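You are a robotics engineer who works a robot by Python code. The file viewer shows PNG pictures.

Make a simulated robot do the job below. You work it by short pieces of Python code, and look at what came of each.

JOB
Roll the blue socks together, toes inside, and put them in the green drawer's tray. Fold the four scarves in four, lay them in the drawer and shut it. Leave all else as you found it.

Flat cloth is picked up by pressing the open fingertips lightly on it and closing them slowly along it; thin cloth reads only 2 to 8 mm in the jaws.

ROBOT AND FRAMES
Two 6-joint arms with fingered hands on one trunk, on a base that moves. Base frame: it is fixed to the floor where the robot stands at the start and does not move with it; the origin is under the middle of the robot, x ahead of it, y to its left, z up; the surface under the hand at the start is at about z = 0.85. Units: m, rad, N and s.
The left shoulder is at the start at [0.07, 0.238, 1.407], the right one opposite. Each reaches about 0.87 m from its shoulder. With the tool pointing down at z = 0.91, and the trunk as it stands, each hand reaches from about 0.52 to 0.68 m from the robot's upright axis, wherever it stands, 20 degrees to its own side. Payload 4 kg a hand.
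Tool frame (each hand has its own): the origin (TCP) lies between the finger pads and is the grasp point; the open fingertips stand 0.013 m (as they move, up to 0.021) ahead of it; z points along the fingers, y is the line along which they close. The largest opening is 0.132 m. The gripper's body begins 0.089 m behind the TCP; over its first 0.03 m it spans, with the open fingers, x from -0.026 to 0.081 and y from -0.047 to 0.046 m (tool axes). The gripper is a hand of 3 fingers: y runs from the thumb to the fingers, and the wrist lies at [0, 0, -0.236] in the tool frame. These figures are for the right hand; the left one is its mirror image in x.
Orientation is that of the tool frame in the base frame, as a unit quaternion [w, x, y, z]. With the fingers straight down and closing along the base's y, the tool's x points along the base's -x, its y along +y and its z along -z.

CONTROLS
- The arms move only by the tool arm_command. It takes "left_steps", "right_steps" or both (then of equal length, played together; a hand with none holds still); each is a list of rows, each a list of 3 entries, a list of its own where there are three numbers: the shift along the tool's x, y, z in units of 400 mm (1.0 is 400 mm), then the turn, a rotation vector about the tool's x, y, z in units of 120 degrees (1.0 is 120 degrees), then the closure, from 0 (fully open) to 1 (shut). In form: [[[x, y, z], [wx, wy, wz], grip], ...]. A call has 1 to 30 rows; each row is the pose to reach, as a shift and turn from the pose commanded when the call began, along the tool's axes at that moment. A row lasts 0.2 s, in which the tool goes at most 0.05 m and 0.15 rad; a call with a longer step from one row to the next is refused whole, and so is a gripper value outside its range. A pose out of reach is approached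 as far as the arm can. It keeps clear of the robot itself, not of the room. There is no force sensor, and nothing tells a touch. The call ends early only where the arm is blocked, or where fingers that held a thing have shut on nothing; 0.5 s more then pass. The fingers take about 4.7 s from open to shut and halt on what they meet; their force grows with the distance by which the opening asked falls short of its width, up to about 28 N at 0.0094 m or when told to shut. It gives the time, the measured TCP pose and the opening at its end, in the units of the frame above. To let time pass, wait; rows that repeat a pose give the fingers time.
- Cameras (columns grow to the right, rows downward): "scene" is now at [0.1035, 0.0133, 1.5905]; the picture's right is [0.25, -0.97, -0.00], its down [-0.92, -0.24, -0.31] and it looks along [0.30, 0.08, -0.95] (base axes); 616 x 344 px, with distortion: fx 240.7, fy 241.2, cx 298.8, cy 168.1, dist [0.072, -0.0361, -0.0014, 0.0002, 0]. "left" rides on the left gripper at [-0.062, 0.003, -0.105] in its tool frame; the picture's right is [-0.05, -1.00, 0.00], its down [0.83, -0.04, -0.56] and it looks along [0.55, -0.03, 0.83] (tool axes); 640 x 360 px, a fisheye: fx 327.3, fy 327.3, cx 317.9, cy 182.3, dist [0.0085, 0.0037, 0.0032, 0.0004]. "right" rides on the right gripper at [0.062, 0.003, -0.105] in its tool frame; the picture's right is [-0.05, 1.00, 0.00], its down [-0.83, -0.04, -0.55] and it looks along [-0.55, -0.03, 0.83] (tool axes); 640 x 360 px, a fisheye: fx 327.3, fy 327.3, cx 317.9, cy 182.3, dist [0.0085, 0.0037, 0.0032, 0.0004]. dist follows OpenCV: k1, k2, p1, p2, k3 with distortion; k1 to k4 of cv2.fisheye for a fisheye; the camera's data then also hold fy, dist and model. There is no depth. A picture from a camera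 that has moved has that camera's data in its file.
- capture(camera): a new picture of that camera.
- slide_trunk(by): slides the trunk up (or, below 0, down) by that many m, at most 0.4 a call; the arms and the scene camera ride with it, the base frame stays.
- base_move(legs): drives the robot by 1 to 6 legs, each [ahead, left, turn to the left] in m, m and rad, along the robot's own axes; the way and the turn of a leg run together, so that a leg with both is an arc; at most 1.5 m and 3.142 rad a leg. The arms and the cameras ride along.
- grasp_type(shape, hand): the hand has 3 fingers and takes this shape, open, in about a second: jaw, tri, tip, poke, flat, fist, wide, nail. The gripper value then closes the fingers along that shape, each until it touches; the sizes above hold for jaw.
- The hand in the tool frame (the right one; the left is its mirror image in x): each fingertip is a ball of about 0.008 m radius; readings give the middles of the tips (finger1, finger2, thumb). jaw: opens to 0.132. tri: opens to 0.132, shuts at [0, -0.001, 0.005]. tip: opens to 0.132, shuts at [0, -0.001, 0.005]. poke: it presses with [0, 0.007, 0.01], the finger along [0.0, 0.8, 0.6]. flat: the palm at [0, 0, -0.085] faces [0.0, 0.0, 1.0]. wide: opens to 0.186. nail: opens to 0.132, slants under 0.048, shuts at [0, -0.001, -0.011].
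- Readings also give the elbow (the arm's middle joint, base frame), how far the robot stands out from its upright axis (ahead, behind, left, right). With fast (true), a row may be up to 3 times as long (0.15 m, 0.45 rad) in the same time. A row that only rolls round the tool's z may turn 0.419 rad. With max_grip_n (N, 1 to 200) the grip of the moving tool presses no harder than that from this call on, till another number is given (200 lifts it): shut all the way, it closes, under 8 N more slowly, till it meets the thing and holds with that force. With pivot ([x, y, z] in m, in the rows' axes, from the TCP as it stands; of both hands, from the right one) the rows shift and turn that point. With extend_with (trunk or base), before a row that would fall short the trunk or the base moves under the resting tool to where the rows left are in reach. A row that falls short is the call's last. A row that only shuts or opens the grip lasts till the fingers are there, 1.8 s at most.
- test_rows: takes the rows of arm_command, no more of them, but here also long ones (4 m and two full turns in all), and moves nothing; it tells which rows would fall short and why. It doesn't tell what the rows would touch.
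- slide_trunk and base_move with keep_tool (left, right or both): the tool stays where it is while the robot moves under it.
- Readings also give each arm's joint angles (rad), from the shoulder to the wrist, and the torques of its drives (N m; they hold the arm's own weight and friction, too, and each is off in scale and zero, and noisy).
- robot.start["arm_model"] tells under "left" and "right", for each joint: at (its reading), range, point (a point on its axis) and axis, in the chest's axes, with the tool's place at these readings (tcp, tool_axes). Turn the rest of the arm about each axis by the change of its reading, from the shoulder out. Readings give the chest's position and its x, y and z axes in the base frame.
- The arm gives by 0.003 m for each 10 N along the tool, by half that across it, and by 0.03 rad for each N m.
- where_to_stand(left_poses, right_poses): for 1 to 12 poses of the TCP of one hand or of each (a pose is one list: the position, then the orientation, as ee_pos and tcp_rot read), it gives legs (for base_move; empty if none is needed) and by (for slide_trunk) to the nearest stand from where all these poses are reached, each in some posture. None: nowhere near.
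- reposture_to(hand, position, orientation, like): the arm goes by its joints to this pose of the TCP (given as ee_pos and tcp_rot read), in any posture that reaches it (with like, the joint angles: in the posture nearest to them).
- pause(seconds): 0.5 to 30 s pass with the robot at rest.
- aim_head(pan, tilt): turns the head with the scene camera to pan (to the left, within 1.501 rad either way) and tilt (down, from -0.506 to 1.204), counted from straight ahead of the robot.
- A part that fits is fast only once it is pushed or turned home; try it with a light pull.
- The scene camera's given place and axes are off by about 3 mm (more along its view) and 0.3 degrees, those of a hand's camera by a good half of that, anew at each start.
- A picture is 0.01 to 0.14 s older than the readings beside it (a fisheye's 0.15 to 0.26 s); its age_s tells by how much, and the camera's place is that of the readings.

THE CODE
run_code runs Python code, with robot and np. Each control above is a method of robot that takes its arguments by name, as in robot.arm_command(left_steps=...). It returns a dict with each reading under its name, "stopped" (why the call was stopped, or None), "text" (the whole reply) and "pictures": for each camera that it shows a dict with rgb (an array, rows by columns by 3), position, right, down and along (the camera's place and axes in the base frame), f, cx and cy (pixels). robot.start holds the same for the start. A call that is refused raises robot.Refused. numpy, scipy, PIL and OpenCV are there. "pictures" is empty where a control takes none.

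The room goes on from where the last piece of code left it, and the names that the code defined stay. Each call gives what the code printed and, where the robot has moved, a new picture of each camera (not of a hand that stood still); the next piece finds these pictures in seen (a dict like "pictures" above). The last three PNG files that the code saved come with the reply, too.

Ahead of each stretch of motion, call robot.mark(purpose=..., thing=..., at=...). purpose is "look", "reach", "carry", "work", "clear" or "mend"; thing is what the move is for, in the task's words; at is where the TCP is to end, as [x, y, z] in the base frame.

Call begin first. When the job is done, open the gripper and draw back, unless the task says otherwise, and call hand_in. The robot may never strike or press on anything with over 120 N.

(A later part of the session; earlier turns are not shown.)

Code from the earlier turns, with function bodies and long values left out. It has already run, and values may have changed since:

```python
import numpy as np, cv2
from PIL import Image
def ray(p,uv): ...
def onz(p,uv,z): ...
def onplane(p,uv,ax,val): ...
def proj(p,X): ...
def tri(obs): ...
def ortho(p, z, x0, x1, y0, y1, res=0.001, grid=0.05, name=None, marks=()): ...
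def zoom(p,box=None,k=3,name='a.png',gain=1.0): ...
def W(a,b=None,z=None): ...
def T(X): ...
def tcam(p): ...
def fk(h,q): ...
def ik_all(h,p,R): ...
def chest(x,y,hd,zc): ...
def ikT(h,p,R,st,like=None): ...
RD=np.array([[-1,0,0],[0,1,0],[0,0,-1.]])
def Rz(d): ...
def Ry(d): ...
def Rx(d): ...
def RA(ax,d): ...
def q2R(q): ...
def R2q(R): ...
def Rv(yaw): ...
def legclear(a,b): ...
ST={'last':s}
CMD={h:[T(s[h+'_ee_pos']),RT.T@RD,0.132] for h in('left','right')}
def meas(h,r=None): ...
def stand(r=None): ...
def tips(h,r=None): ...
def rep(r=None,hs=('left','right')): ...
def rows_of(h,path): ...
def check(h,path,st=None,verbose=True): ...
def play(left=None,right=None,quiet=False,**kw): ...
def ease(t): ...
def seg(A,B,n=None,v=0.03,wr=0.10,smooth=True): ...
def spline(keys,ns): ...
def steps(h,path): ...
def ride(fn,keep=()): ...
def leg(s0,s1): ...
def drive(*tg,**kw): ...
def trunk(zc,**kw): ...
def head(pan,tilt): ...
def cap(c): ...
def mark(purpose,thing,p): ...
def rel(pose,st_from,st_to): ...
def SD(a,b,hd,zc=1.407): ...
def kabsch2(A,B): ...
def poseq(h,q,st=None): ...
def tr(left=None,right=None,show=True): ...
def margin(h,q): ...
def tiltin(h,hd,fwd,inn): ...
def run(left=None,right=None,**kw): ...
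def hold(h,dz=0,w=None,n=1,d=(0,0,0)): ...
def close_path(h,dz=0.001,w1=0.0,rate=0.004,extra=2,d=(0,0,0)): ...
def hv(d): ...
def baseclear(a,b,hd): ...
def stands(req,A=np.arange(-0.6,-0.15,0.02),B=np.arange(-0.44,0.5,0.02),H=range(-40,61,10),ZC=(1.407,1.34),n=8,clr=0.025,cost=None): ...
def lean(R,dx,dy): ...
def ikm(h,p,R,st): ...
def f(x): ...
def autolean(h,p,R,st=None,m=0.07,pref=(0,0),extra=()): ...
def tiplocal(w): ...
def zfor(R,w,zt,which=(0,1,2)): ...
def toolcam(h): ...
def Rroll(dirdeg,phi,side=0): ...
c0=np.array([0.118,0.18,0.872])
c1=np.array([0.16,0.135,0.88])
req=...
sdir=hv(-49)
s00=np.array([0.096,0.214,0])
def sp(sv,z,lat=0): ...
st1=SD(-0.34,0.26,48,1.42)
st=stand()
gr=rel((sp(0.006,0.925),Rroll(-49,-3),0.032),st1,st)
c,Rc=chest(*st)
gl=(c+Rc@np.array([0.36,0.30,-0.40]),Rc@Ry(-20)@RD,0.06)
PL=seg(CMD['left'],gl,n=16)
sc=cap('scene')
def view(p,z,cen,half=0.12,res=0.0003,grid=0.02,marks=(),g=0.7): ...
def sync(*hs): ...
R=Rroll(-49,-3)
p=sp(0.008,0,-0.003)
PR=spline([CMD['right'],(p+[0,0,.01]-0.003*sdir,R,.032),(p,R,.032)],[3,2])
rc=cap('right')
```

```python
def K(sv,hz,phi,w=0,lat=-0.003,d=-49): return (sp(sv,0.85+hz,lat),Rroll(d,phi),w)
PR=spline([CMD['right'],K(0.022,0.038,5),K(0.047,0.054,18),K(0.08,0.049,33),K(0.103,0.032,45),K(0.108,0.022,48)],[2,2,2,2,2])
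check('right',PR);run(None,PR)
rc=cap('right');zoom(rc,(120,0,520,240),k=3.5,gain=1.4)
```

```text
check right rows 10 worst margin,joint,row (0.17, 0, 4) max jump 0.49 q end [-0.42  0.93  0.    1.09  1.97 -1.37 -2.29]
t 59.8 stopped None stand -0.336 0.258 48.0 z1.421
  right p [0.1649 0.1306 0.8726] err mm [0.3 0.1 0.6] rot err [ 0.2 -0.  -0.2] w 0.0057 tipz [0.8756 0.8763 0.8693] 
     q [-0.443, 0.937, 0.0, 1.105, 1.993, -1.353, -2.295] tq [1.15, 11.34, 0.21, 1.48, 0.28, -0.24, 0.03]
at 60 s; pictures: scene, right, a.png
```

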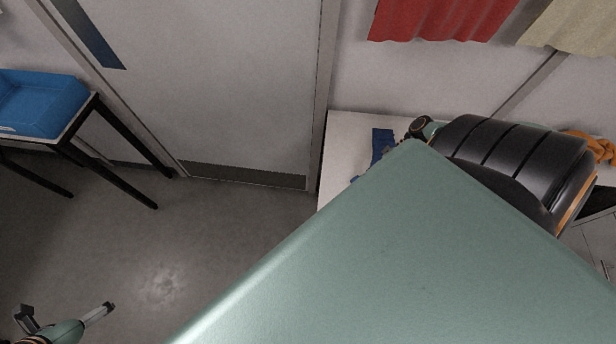

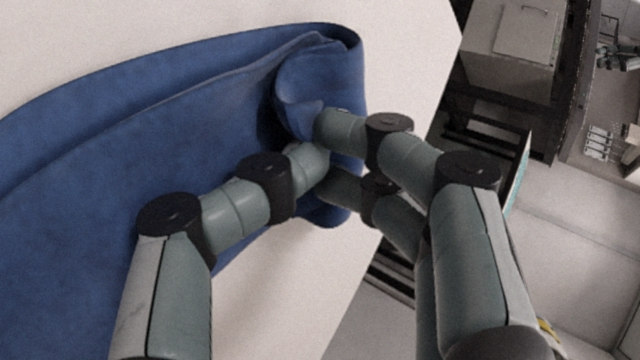

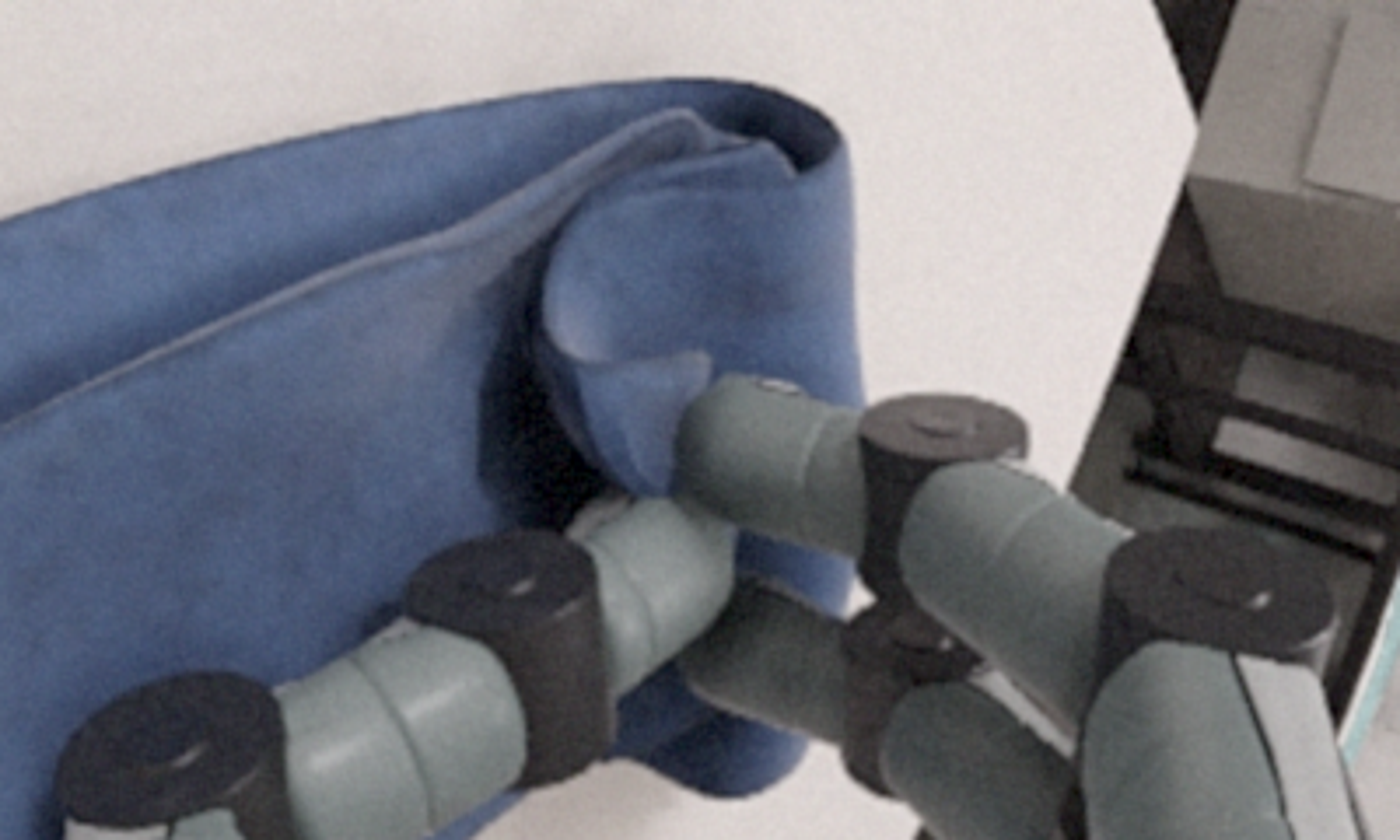

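```python
def release(h,w,n=None,back=0.0,keep='thumb'):
    p,R,w0=CMD[h]; n=n or int(np.ceil((w-w0)/0.005))
    sh={'thumb':1,'fingers':-1,'mid':0}[keep]*(w-max(w0,0.006))/2
    return seg(CMD[h],(p+sh*R[:,1]-back*R[:,2],R,w),n=n,smooth=False)
PR=release('right',0.028,back=0.006)
PR+=spline([PR[-1],K(0.112,0.06,35,0.042),K(0.085,0.08,0,0.06)],[3,6])
check('right',PR);run(None,PR)
rc=cap('right')
Image.fromarray(view(rc,0.86,sp(0.1,0),marks=[sp(0.05,0),sp(.1,0),sp(.15,0)])).save('a.png')
zoom(rc,(120,0,520,240),k=3.5,gain=1.4,name='b.png')
```

```text
check right rows 15 worst margin,joint,row (-9.0, -1, 9) max jump 0.19 q end [-0.9   1.35  0.    1.52  2.28 -0.85 -2.18]
TEST {'right hand would fall short': "row 10, 11, 12, 13, 14, 15 (row 10: the arm can't take that pose from this posture; short by 0.004 m and 0.07 rad; the last pose is in reach with the trunk moved by 0.05 m; with extend_with the robot looks for a place from which the rows are in reach)"} idx [ 0  1  2  3  4  5  6  7  8  9 10 11 12 13 14]
Traceback (most recent call last):
  File "code42", line 8, in <module>
    check('right',PR);run(None,PR)
                      ~~~^^^^^^^^^
  File "code17", line 10, in run
    assert tr(left,right)
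           ~~^^^^^^^^^^^^
AssertionError
at 60 s; pictures: scene
```

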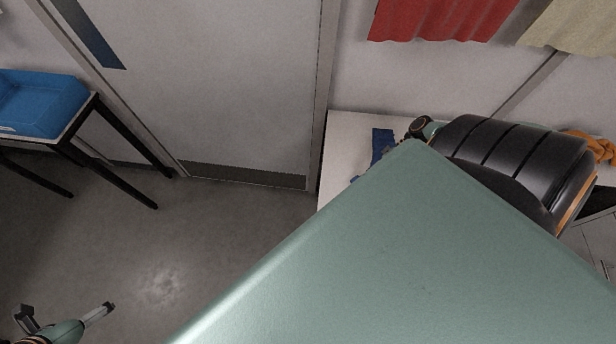

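```python
def phirange(x,y,dl,zc,z,side=0,m=0.08):
    ok=[]
    for phi in range(-70,75,5):
        q,mm,j=ikT('right',np.array([x,y,z]),Rroll(-90+dl,phi,side),(0,0,0,zc))
        ok.append(mm>m and q[1]<1.0)
    ph=np.arange(-70,75,5); i0=14
    if not ok[i0]: return None
    lo=hi=i0
    while lo>0 and ok[lo-1]: lo-=1
    while hi<len(ok)-1 and ok[hi+1]: hi+=1
    return int(ph[lo]),int(ph[hi])
for zc in(1.38,1.44,1.49):
  for dl in(-15,0,20):
    print('zc',zc,'dl',dl)
    for x in(0.36,0.42,0.48,0.54):
        print('  x',x,[(y,phirange(x,y,dl,zc,0.875),phirange(x,y,dl,zc,0.93)) for y in(-0.28,-0.33,-0.38)])
```

```text
zc 1.38 dl -15
  x 0.36 [(-0.28, (-15, 70), None), (-0.33, (-30, 70), (0, 25)), (-0.38, (-55, 70), (-5, 10))]
  x 0.42 [(-0.28, (-20, 70), None), (-0.33, (-35, 70), (0, 70)), (-0.38, (-60, 70), (-5, 70))]
  x 0.48 [(-0.28, (-20, 70), None), (-0.33, (-40, 70), (0, 70)), (-0.38, (-70, 60), (-10, 70))]
  x 0.54 [(-0.28, (-45, 65), (-35, 70)), (-0.33, (-50, 55), (-60, 70)), (-0.38, (-50, 45), (-65, 60))]
zc 1.38 dl 0
  x 0.36 [(-0.28, (-15, 70), None), (-0.33, (-30, 70), (0, 70)), (-0.38, (-45, 70), (-15, 15))]
  x 0.42 [(-0.28, (-15, 70), None), (-0.33, (-30, 70), (0, 70)), (-0.38, (-50, 60), (-10, 70))]
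  x 0.48 [(-0.28, (-20, 65), None), (-0.33, (-35, 55), (-35, 70)), (-0.38, (-55, 50), (-50, 60))]
  x 0.54 [(-0.28, (-25, 50), (-25, 60)), (-0.33, (-45, 45), (-40, 55)), (-0.38, (-65, 35), (-70, 45))]
zc 1.38 dl 20
  x 0.36 [(-0.28, (-15, 60), None), (-0.33, (-30, 55), (-30, 55)), (-0.38, (-50, 50), (-45, 50))]
  x 0.42 [(-0.28, (-15, 60), None), (-0.33, (-30, 55), (-30, 45)), (-0.38, (-55, 50), (-50, 40))]
  x 0.48 [(-0.28, (-20, 50), None), (-0.33, (-35, 45), (-35, 35)), (-0.38, (-55, 40), (-55, 35))]
  x 0.54 [(-0.28, (-25, 35), (-20, 45)), (-0.33, (-40, 30), (-35, 40)), (-0.38, (-65, 25), (-60, 30))]
zc 1.44 dl -15
  x 0.36 [(-0.28, (-20, 70), (-15, 70)), (-0.33, (-35, 70), (-30, 70)), (-0.38, (-65, 65), (-55, 70))]
  x 0.42 [(-0.28, (-20, 70), (-20, 70)), (-0.33, (-40, 65), (-35, 70)), (-0.38, (-65, 60), (-60, 70))]
  x 0.48 [(-0.28, (-25, 60), (-20, 70)), (-0.33, (-50, 55), (-40, 70)), (-0.38, (-55, 50), (-65, 60))]
  x 0.54 [(-0.28, (-35, 50), (-45, 65)), (-0.33, (-35, 40), (-50, 55)), (-0.38, (-35, 35), (-50, 45))]
zc 1.44 dl 0
  x 0.36 [(-0.28, (-15, 70), (-15, 70)), (-0.33, (-30, 65), (-30, 70)), (-0.38, (-50, 55), (-50, 70))]
  x 0.42 [(-0.28, (-20, 60), (-15, 70)), (-0.33, (-35, 55), (-30, 65)), (-0.38, (-55, 50), (-50, 60))]
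  x 0.48 [(-0.28, (-20, 50), (-20, 65)), (-0.33, (-40, 45), (-35, 55)), (-0.38, (-65, 40), (-55, 50))]
  x 0.54 [(-0.28, (-35, 35), (-25, 50)), (-0.33, (-50, 30), (-45, 40)), (-0.38, (-50, 25), (-65, 35))]
zc 1.44 dl 20
  x 0.36 [(-0.28, (-20, 60), (-15, 60)), (-0.33, (-35, 55), (-30, 55)), (-0.38, (-55, 50), (-50, 50))]
  x 0.42 [(-0.28, (-20, 50), (-20, 60)), (-0.33, (-35, 45), (-35, 55)), (-0.38, (-60, 40), (-55, 50))]
  x 0.48 [(-0.28, (-20, 40), (-20, 50)), (-0.33, (-40, 35), (-35, 45)), (-0.38, (-70, 30), (-60, 40))]
  x 0.54 [(-0.28, (-25, 25), (-25, 35)), (-0.33, (-40, 20), (-40, 30)), (-0.38, (-70, 15), (-65, 25))]
zc 1.49 dl -15
  x 0.36 [(-0.28, (-20, 65), (-20, 70)), (-0.33, (-40, 60), (-35, 70)), (-0.38, (-65, 55), (-60, 65))]
  x 0.42 [(-0.28, (-25, 60), (-20, 70)), (-0.33, (-45, 55), (-40, 65)), (-0.38, (-55, 45), (-70, 60))]
  x 0.48 [(-0.28, (-40, 50), (-25, 65)), (-0.33, (-40, 45), (-55, 55)), (-0.38, (-40, 35), (-55, 50))]
  x 0.54 [(-0.28, (-20, 35), (-35, 50)), (-0.33, (-20, 30), (-35, 45)), (-0.38, (-20, 15), (-40, 35))]
zc 1.49 dl 0
  x 0.36 [(-0.28, (-20, 60), (-15, 70)), (-0.33, (-35, 55), (-30, 65)), (-0.38, (-60, 50), (-50, 60))]
  x 0.42 [(-0.28, (-20, 50), (-20, 65)), (-0.33, (-35, 45), (-35, 55)), (-0.38, (-65, 40), (-55, 50))]
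  x 0.48 [(-0.28, (-25, 40), (-20, 55)), (-0.33, (-50, 35), (-40, 45)), (-0.38, (-55, 25), (-65, 40))]
  x 0.54 [(-0.28, (-30, 25), (-30, 40)), (-0.33, (-35, 15), (-50, 30)), (-0.38, (-35, 10), (-55, 25))]
zc 1.49 dl 20
  x 0.36 [(-0.28, (-20, 50), (-15, 65)), (-0.33, (-35, 45), (-35, 55)), (-0.38, (-65, 40), (-55, 50))]
  x 0.42 [(-0.28, (-20, 40), (-20, 55)), (-0.33, (-40, 35), (-35, 45)), (-0.38, (-70, 30), (-60, 40))]
  x 0.48 [(-0.28, (-25, 30), (-20, 40)), (-0.33, (-40, 25), (-40, 35)), (-0.38, (-70, 20), (-65, 30))]
  x 0.54 [(-0.28, (-30, 15), (-25, 25)), (-0.33, (-55, 10), (-40, 20)), (-0.38, (-55, 5), (-70, 15))]
at 60 s; pictures: none, as the robot has not moved
```

```python
PR=release('right',0.028,back=0.006)
PR+=spline([PR[-1],K(0.115,0.06,45,0.042)],[3])
check('right',PR);run(None,PR)
drive((-0.385,0.065,48),keep_tool='right')
sync()
PR=spline([CMD['right'],K(0.08,0.075,0,0.06)],[7])
check('right',PR);run(None,PR)
head(-0.3,0.95)
rc=cap('right');sc=cap('scene')
Image.fromarray(np.hstack([view(c_,0.86,sp(0.1,0),marks=[sp(0.05,0),sp(.1,0),sp(.15,0)]) for c_ in(rc,sc)])).save('a.png')
zoom(rc,(120,0,520,240),k=3.5,gain=1.4,name='b.png')
```

```text
check right rows 9 worst margin,joint,row (0.505, 0, 8) max jump 0.06 q end [-0.65  1.13  0.    1.3   2.18 -1.2  -2.25]
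t 62.0 stopped None stand -0.336 0.258 48.0 z1.420
  right p [0.1696 0.1246 0.9091] err mm [ 0.4 -0.7 -0.9] rot err [ 0.2 -0.2 -0.1] w 0.0426 tipz [0.9257 0.9264 0.885 ] 
     q [-0.665, 1.14, 0.0, 1.304, 2.199, -1.185, -2.264] tq [1.54, 10.62, 0.12, 1.23, 0.6, -0.4, 0.03]
t 66.7 stopped None stand -0.384 0.066 48.0 z1.421
  left p [-0.3635  0.5365  1.0199] err mm [ 0.4 -0.4  0.2] rot err [-0.  0. -0.] w 0.0599 tipz [1.0193 1.011  1.0163] 
     q [-0.394, 0.639, 0.0, 2.414, 0.456, -1.559, 2.039] tq [1.22, 6.93, 0.47, 6.37, -0.18, 0.41, 0.03]
  right p [0.1705 0.1253 0.9094] err mm [ 0.4 -0.7 -0.9] rot err [ 0.2 -0.2 -0.1] w 0.0426 tipz [0.926  0.9267 0.8853] 
     q [0.028, 0.707, 0.0, 1.199, 1.518, -1.477, -1.838] tq [6.51, 9.91, 0.2, 4.71, 0.73, -0.11, 0.01]
 check right rows 7 worst margin,joint,row (0.219, 5, 6) max jump 0.21 q end [ 0.01  0.36  0.    1.79  0.37 -1.79 -1.37]
t 68.6 stopped None stand -0.385 0.066 48.0 z1.421
  right p [0.1458 0.152  0.9256] err mm [-0.5  0.3  0.6] rot err [-0.1 -0.3 -0.2] w 0.0599 tipz [0.9203 0.9197 0.922 ] 
     q [0.007, 0.36, 0.0, 1.798, 0.365, -1.789, -1.365] tq [6.91, 4.66, 0.23, 5.83, 0.08, 0.05, -0.06]
at 70 s; pictures: scene, right, left, a.png, b.png
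```

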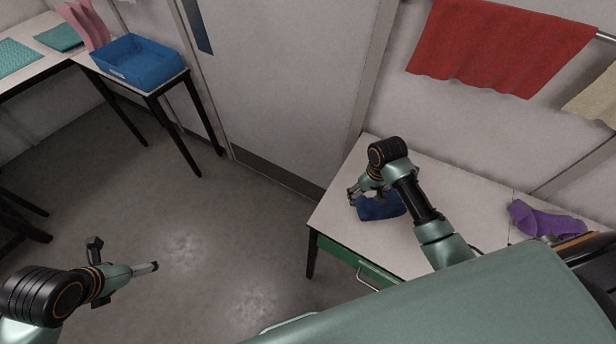

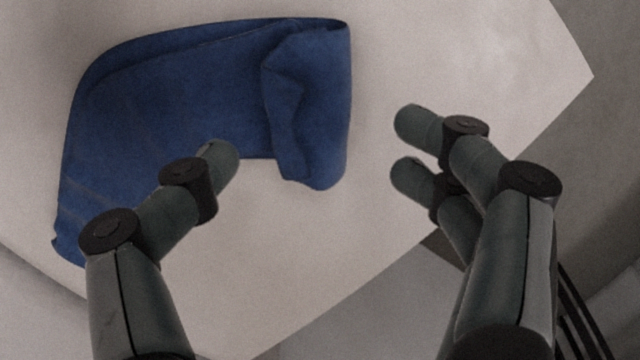

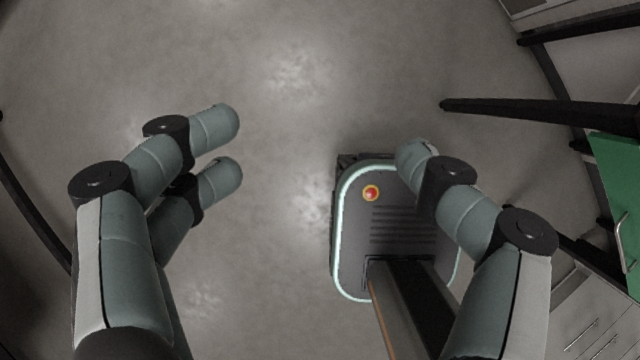

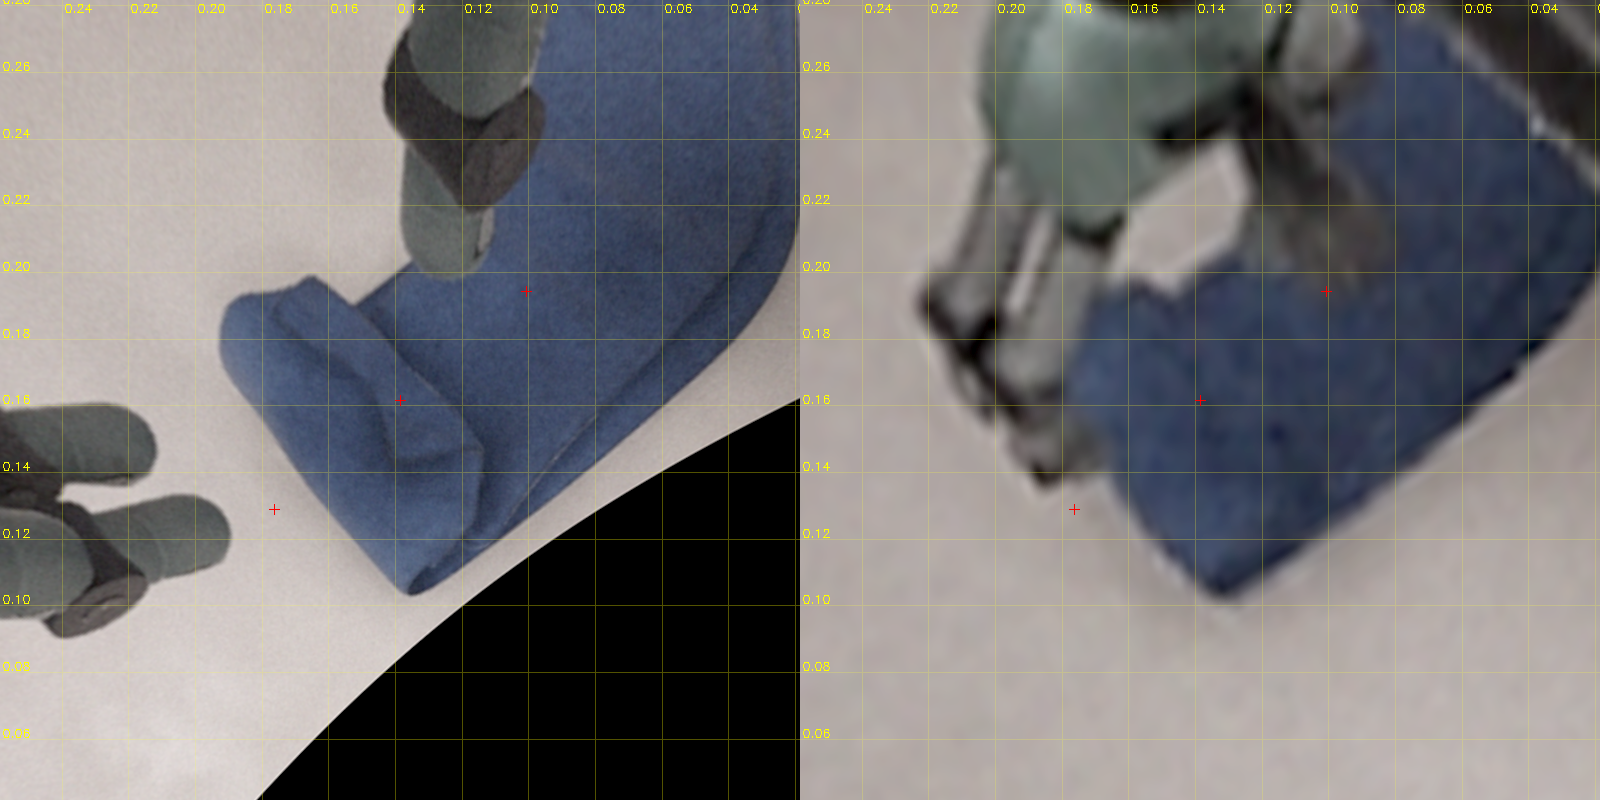

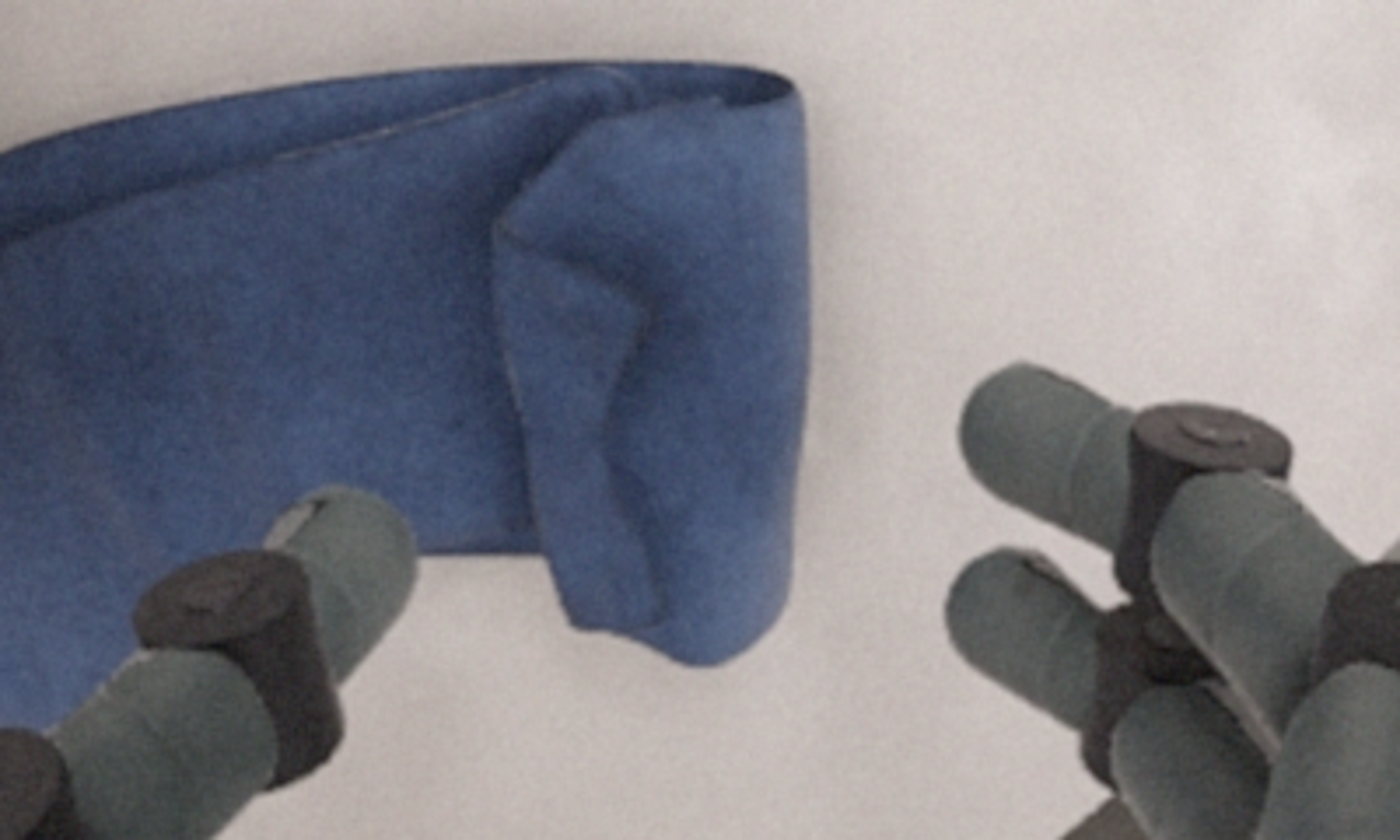

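```python
def byfing(pf,R,w):
    "pose whose two fingertips' middle is at pf"
    return (np.array(pf)-R@np.array([0,w/2+0.008,0.005]),R,w)
def bythumb(pt,R,w): return (np.array(pt)-R@np.array([0,-w/2-0.008,0.004]),R,w)
sync()
R=Rroll(-51,-35)
k1=byfing(sp(0.046,0.885,-0.003),Rroll(-51,-27),0.052);k2=byfing(sp(0.05,0.8585,-0.003),R,0.048)
PR=spline([CMD['right'],k1,k2],[4,3])
PR+=[byfing(sp(0.05+0.021*t,0.8580,-0.003),R,0.048-0.040*t) for t in np.linspace(0,1,11)[1:]]
PR+=[(PR[-1][0],R,0.0)]*1
check('right',PR);run(None,PR,max_grip_n=8)
print(ST['last']['right_fingertips'])
rc=cap('right');zoom(rc,(120,0,520,240),k=3.5,gain=1.4)
```

```text
check right rows 18 worst margin,joint,row (0.118, 1, 6) max jump 0.23 q end [ 0.08 -0.09  0.    1.45 -0.7  -1.63 -1.41]
t 74.8 stopped None stand -0.385 0.067 48.0 z1.421
  right p [0.1447 0.1531 0.8693] err mm [0.  0.  0.3] rot err [ 0.1  0.3 -0. ] w 0.0104 tipz [0.8587 0.8596 0.8727] 
     q [0.075, -0.089, 0.0, 1.461, -0.686, -1.641, -1.415] tq [7.55, -0.69, 0.34, 6.37, -0.42, -0.07, -0.04]
[[0.0115, 0.0121, 0.0045], [-0.011, 0.0114, 0.0038], [-0.0006, -0.011, 0.0035]]
at 75 s; pictures: scene, right, a.png
```

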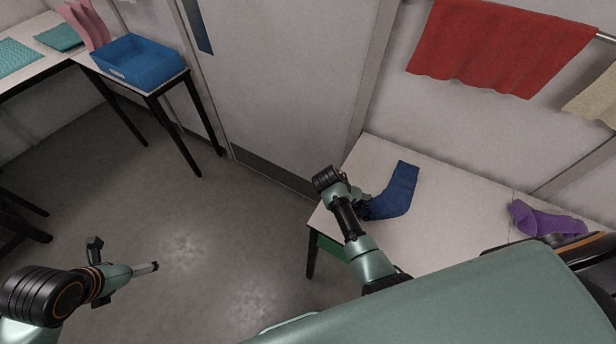

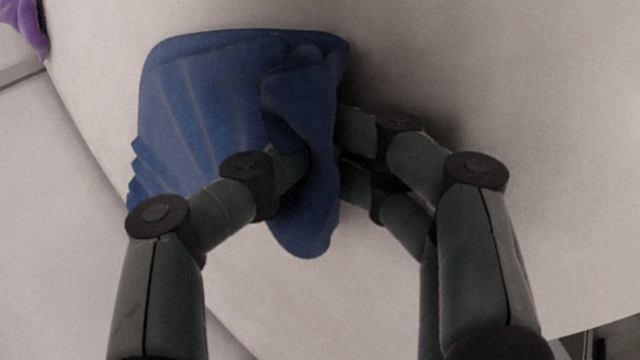

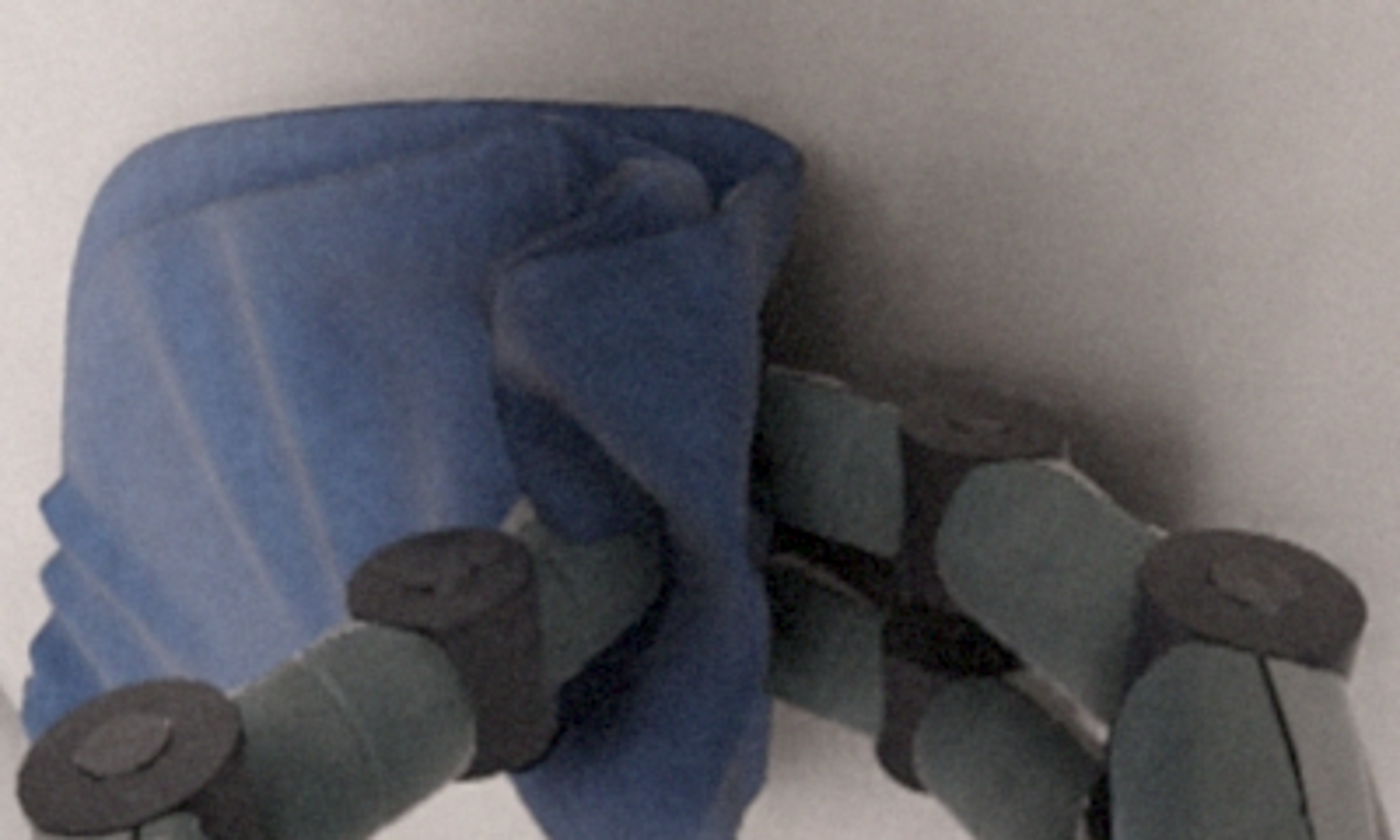

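```python
PR=spline([CMD['right'],K(0.088,0.04,-12,d=-50),K(0.112,0.053,15,d=-49),K(0.14,0.046,42,d=-47),K(0.157,0.029,60,d=-46)],[3,4,4,3])
check('right',PR);run(None,PR)
rc=cap('right');zoom(rc,(120,0,520,240),k=3.5,gain=1.4)
sc=cap('scene');zoom(sc,(320,140,460,240),k=8,gain=1.4,name='b.png')
```

```text
check right rows 14 worst margin,joint,row (-9.0, -1, 13) max jump 0.33 q end [ 0.35  0.64  0.    0.56  1.46 -1.67 -2.26]
TEST {'right hand would fall short': 'row 14 (row 14: the arm is stretched; short by 0.006 m and 0.07 rad; the last pose is in reach with the trunk moved by -0.15 m; with extend_with the robot looks for a place from which the rows are in reach)'} idx [ 0  1  2  3  4  5  6  7  8  9 10 11 12 13]
Traceback (most recent call last):
  File "code46", line 3, in <module>
    check('right',PR);run(None,PR)
                      ~~~^^^^^^^^^
  File "code17", line 10, in run
    assert tr(left,right)
           ~~^^^^^^^^^^^^
AssertionError
at 75 s; pictures: scene
```

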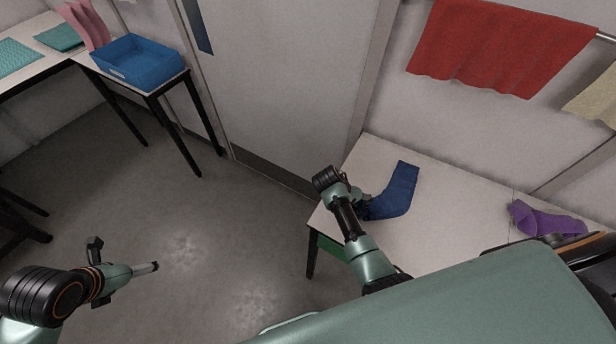

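```python
PR=spline([CMD['right'],K(0.087,0.04,-12,d=-50),K(0.109,0.053,14,d=-49),K(0.136,0.046,39,d=-49),K(0.153,0.029,54,d=-48)],[3,4,4,3])
check('right',PR);run(None,PR)
rc=cap('right');zoom(rc,(120,0,520,240),k=3.5,gain=1.4)
sc=cap('scene');zoom(sc,(320,140,460,240),k=8,gain=1.4,name='b.png')
```

```text
check right rows 14 worst margin,joint,row (0.226, 3, 13) max jump 0.31 q end [ 0.35  0.64  0.    0.53  1.47 -1.64 -2.27]
t 78.6 stopped None stand -0.385 0.065 48.0 z1.421
  right p [0.1945 0.0957 0.8792] err mm [ 0.4 -0.9  0.2] rot err [-0.  -0.   0.2] w 0.0053 tipz [0.8843 0.8835 0.8702] 
     q [0.325, 0.646, 0.0, 0.564, 1.487, -1.644, -2.26] tq [8.28, 10.29, 0.38, 4.0, 0.49, -0.34, 0.04]
at 79 s; pictures: scene, right, a.png, b.png
```

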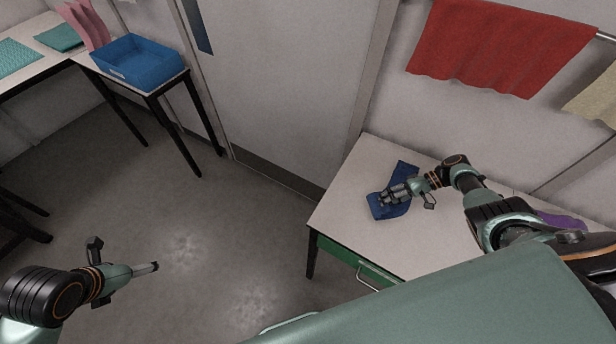

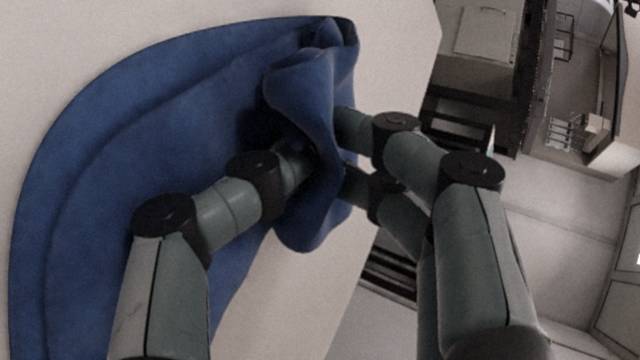

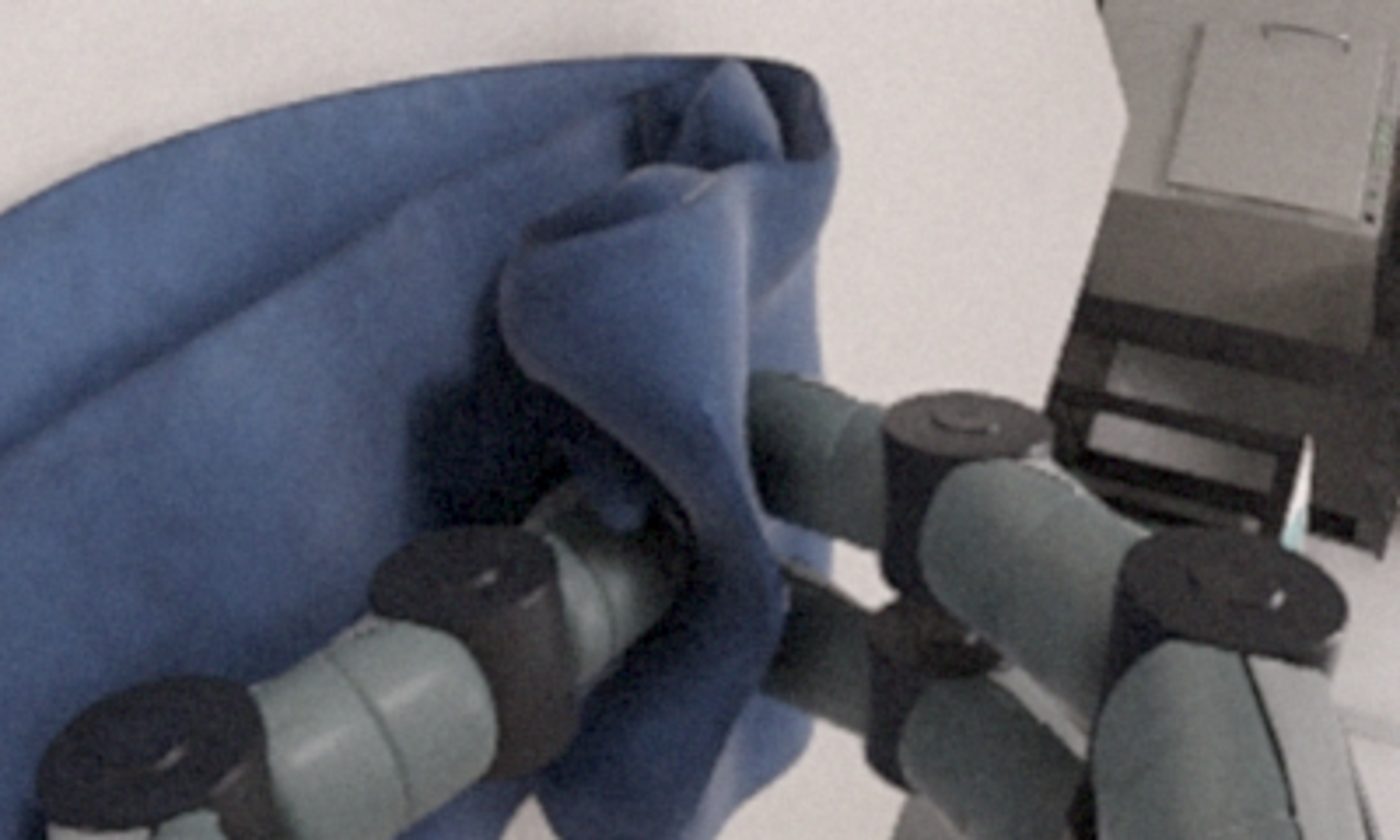

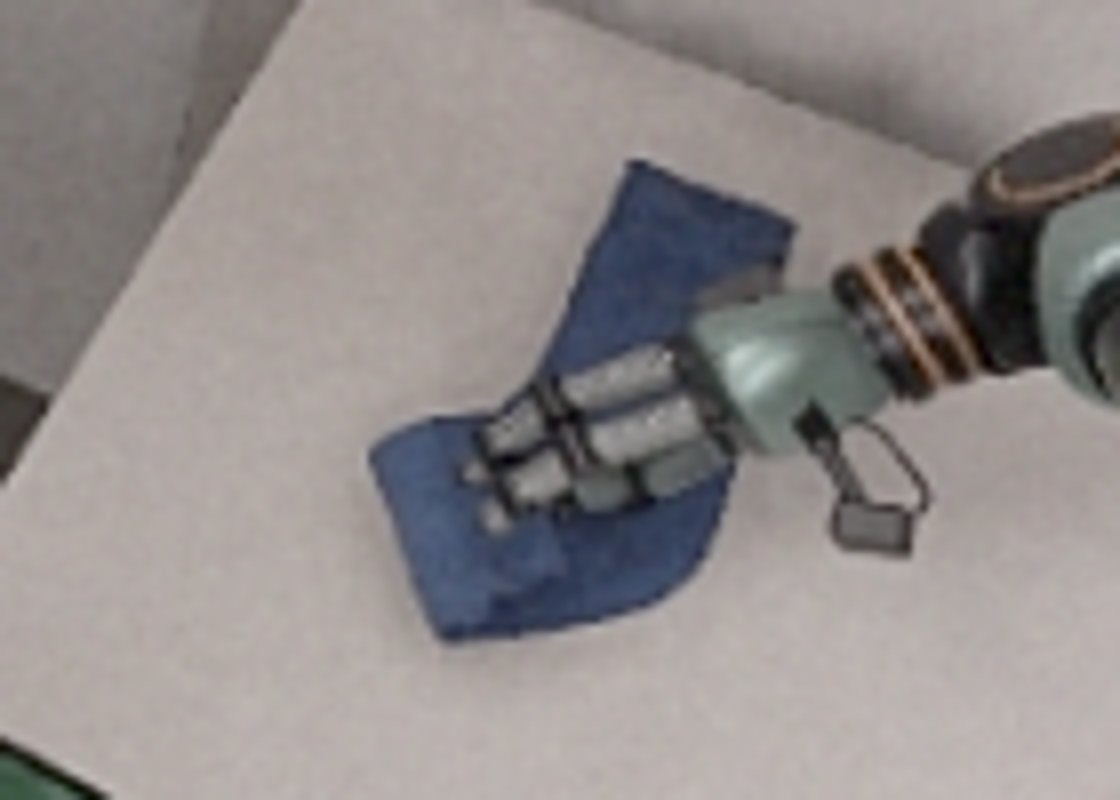

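```python
def thumbpos(P): return P[0]+P[1]@np.array([0,-max(P[2],0.004)/2-0.008,0.004])
t0_=thumbpos(CMD['right']);print(t0_)
keys=[CMD['right'],bythumb(t0_+0.003*sdir-[0,0,.003],Rroll(-48,50),0.02),bythumb(t0_+0.022*sdir-[0,0,.001],Rroll(-48,40),0.04),bythumb(t0_+0.032*sdir+[0,0,.03],Rroll(-48,25),0.055),K(0.14,0.08,0,0.06,d=-40)]
PR=spline(keys,[4,4,3,4])
check('right',PR);run(None,PR)
rc=cap('right');sc=cap('scene')
Image.fromarray(np.hstack([view(c_,0.86,sp(0.15,0),marks=[sp(0.1,0),sp(.15,0),sp(.2,0)]) for c_ in(rc,sc)])).save('a.png')
zoom(rc,(120,0,520,240),k=3.5,gain=1.4,name='b.png')
```

```text
[0.1959 0.0946 0.8686]
 check right rows 15 worst margin,joint,row (0.304, 5, 14) max jump 0.19 q end [-0.02  0.57  0.    1.75  0.57 -1.7  -1.51]
t 82.0 stopped None stand -0.385 0.067 48.0 z1.421
  right p [0.1854 0.1066 0.9303] err mm [-0.2  0.2  0.3] rot err [ 0.1  0.  -0.2] w 0.0589 tipz [0.9246 0.9252 0.9259] 
     q [-0.026, 0.579, 0.0, 1.756, 0.586, -1.696, -1.501] tq [7.38, 7.36, 0.21, 5.07, 0.0, -0.05, -0.06]
at 82 s; pictures: scene, right, a.png, b.png
```

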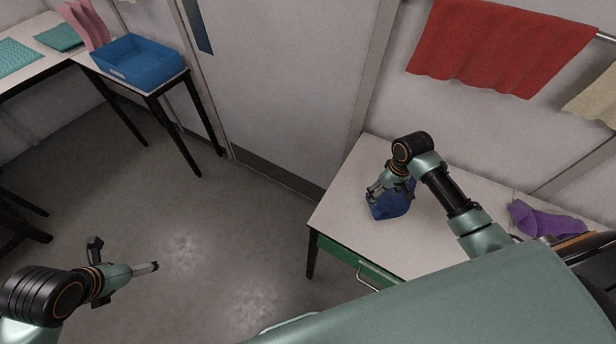

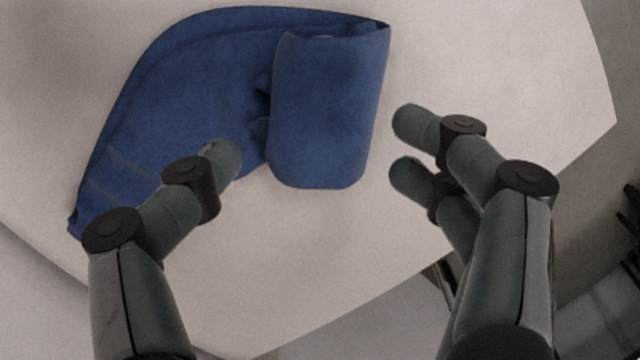

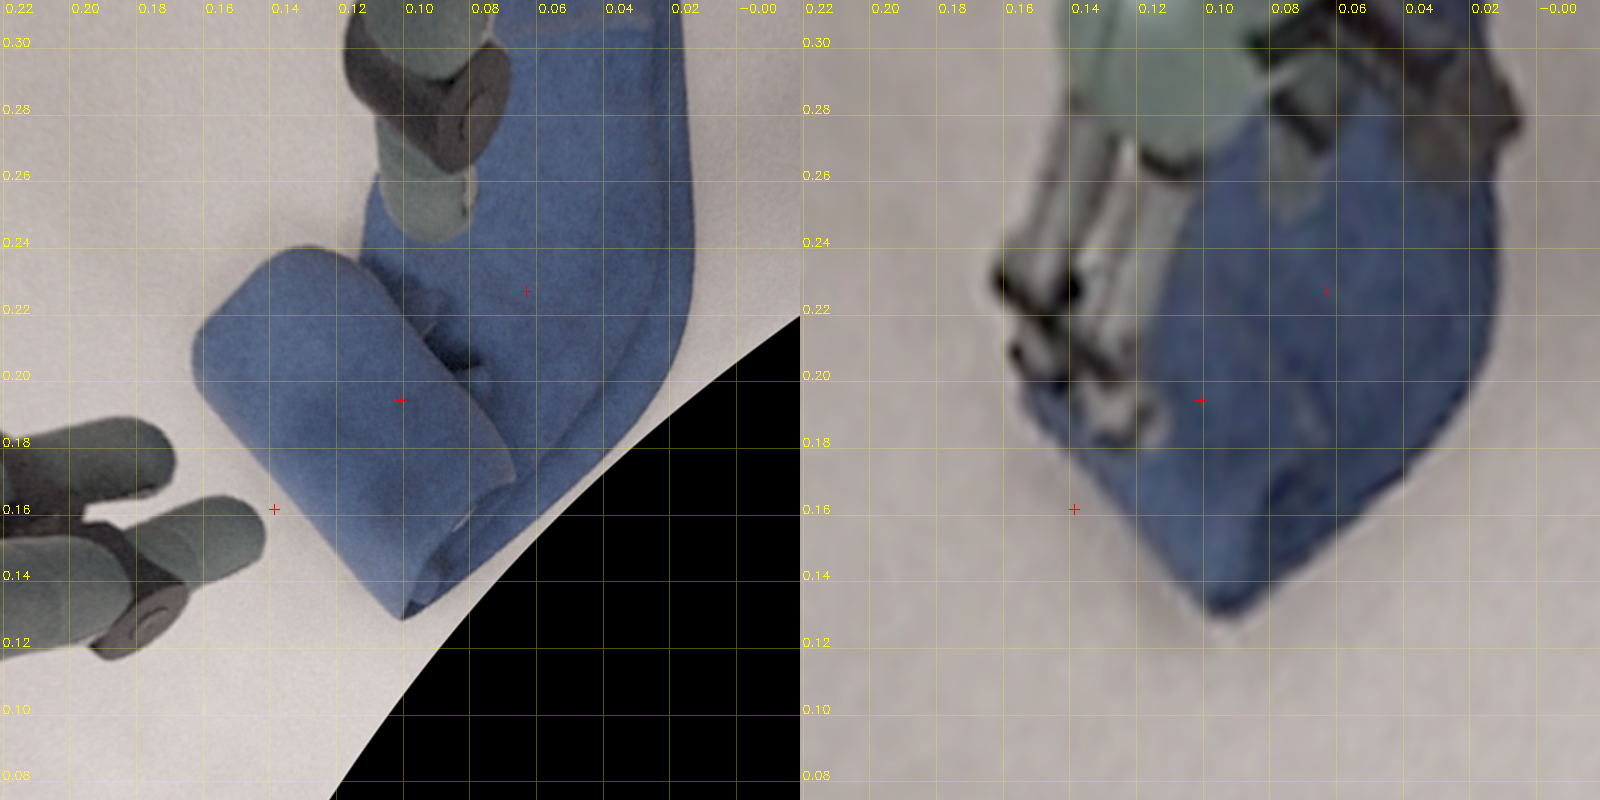

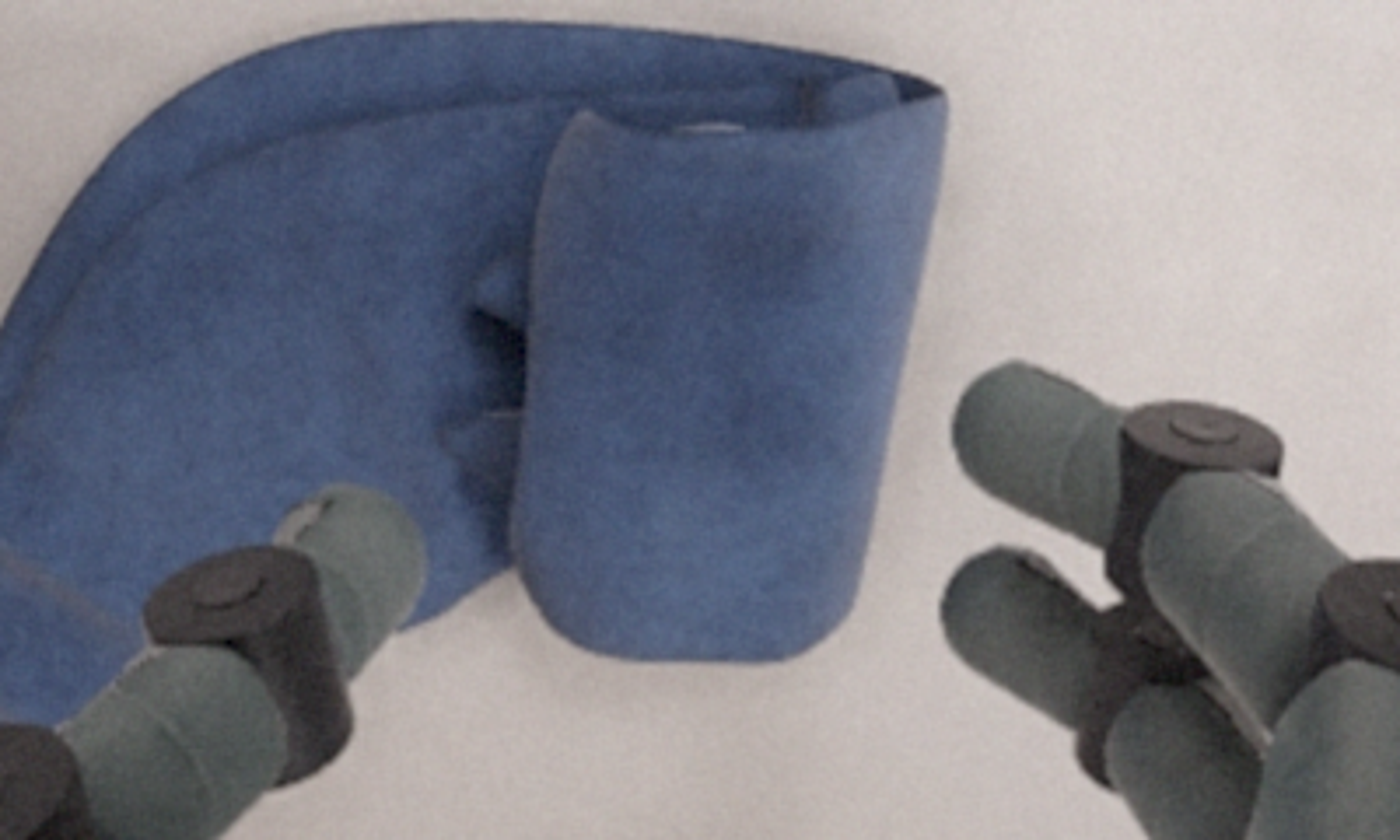

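```python
sync()
def scoop(rear,d,w0=0.052,adv=0.024,phi=-35,w1=0.008,n0=(4,3)):
    "rear: point on the table at the roll's rear edge"
    R=Rroll(d,phi);u=hv(d);rear=np.array([rear[0],rear[1],0.])
    k1=byfing(rear-0.02*u+[0,0,0.892],Rroll(d,phi+8),w0+0.004);k2=byfing(rear-0.016*u+[0,0,0.8585],R,w0)
    P=spline([CMD['right'],k1,k2],list(n0)); n=int(np.ceil((w0-w1)/0.004))
    P+=[byfing(rear+(-0.016+adv*t)*u+[0,0,0.858],R,w0-(w0-w1)*t) for t in np.linspace(0,1,n+1)[1:]]
    return P+[(P[-1][0],R,0.0)]
PR=scoop(sp(0.111,0,-0.002),-49,w0=0.052,adv=0.026)
check('right',PR);run(None,PR)
def KP(a,b,hz,d,phi,w=0): return (np.array([a,b,0.85+hz]),Rroll(d,phi),w)
p=CMD['right'][0];print(p)
PR=spline([CMD['right'],KP(0.178,0.125,0.04,-52,-15),KP(0.168,0.17,0.055,-66,0),KP(0.145,0.215,0.058,-78,3)],[3,4,4])
check('right',PR);run(None,PR)
rc=cap('right');sc=cap('scene')
Image.fromarray(np.hstack([view(c_,0.855,(0.25,0.13),half=0.2,res=0.0005,grid=0.05) for c_ in(rc,sc)])).save('a.png')
```

```text
check right rows 19 worst margin,joint,row (0.202, 5, 1) max jump 0.25 q end [ 0.05  0.04  0.    1.49 -0.57 -1.61 -1.46]
t 86.4 stopped None stand -0.385 0.066 48.0 z1.421
  right p [0.1786 0.1155 0.8692] err mm [ 0.1 -0.6  0.2] rot err [-0.   0.2  0.2] w 0.0132 tipz [0.8594 0.8599 0.8742] 
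     q [0.042, 0.038, 0.0, 1.503, -0.567, -1.616, -1.461] tq [7.36, 1.29, 0.18, 6.12, -0.46, -0.07, -0.02]
[0.1784 0.1161 0.869 ]
 check right rows 11 worst margin,joint,row (0.262, 5, 4) max jump 0.19 q end [ 0.14  0.2   0.    1.62  0.25 -1.73 -0.92]
t 89.1 stopped None stand -0.385 0.067 48.0 z1.421
  right p [0.1445 0.214  0.9082] err mm [-0.5 -1.   0.2] rot err [-0.1  0.   0.1] w 0.0085 tipz [0.9033 0.9037 0.904 ] 
     q [0.127, 0.206, 0.0, 1.637, 0.25, -1.733, -0.925] tq [9.58, 3.06, 0.23, 6.01, 0.19, 0.03, 0.0]
at 89 s; pictures: scene, right, a.png
```

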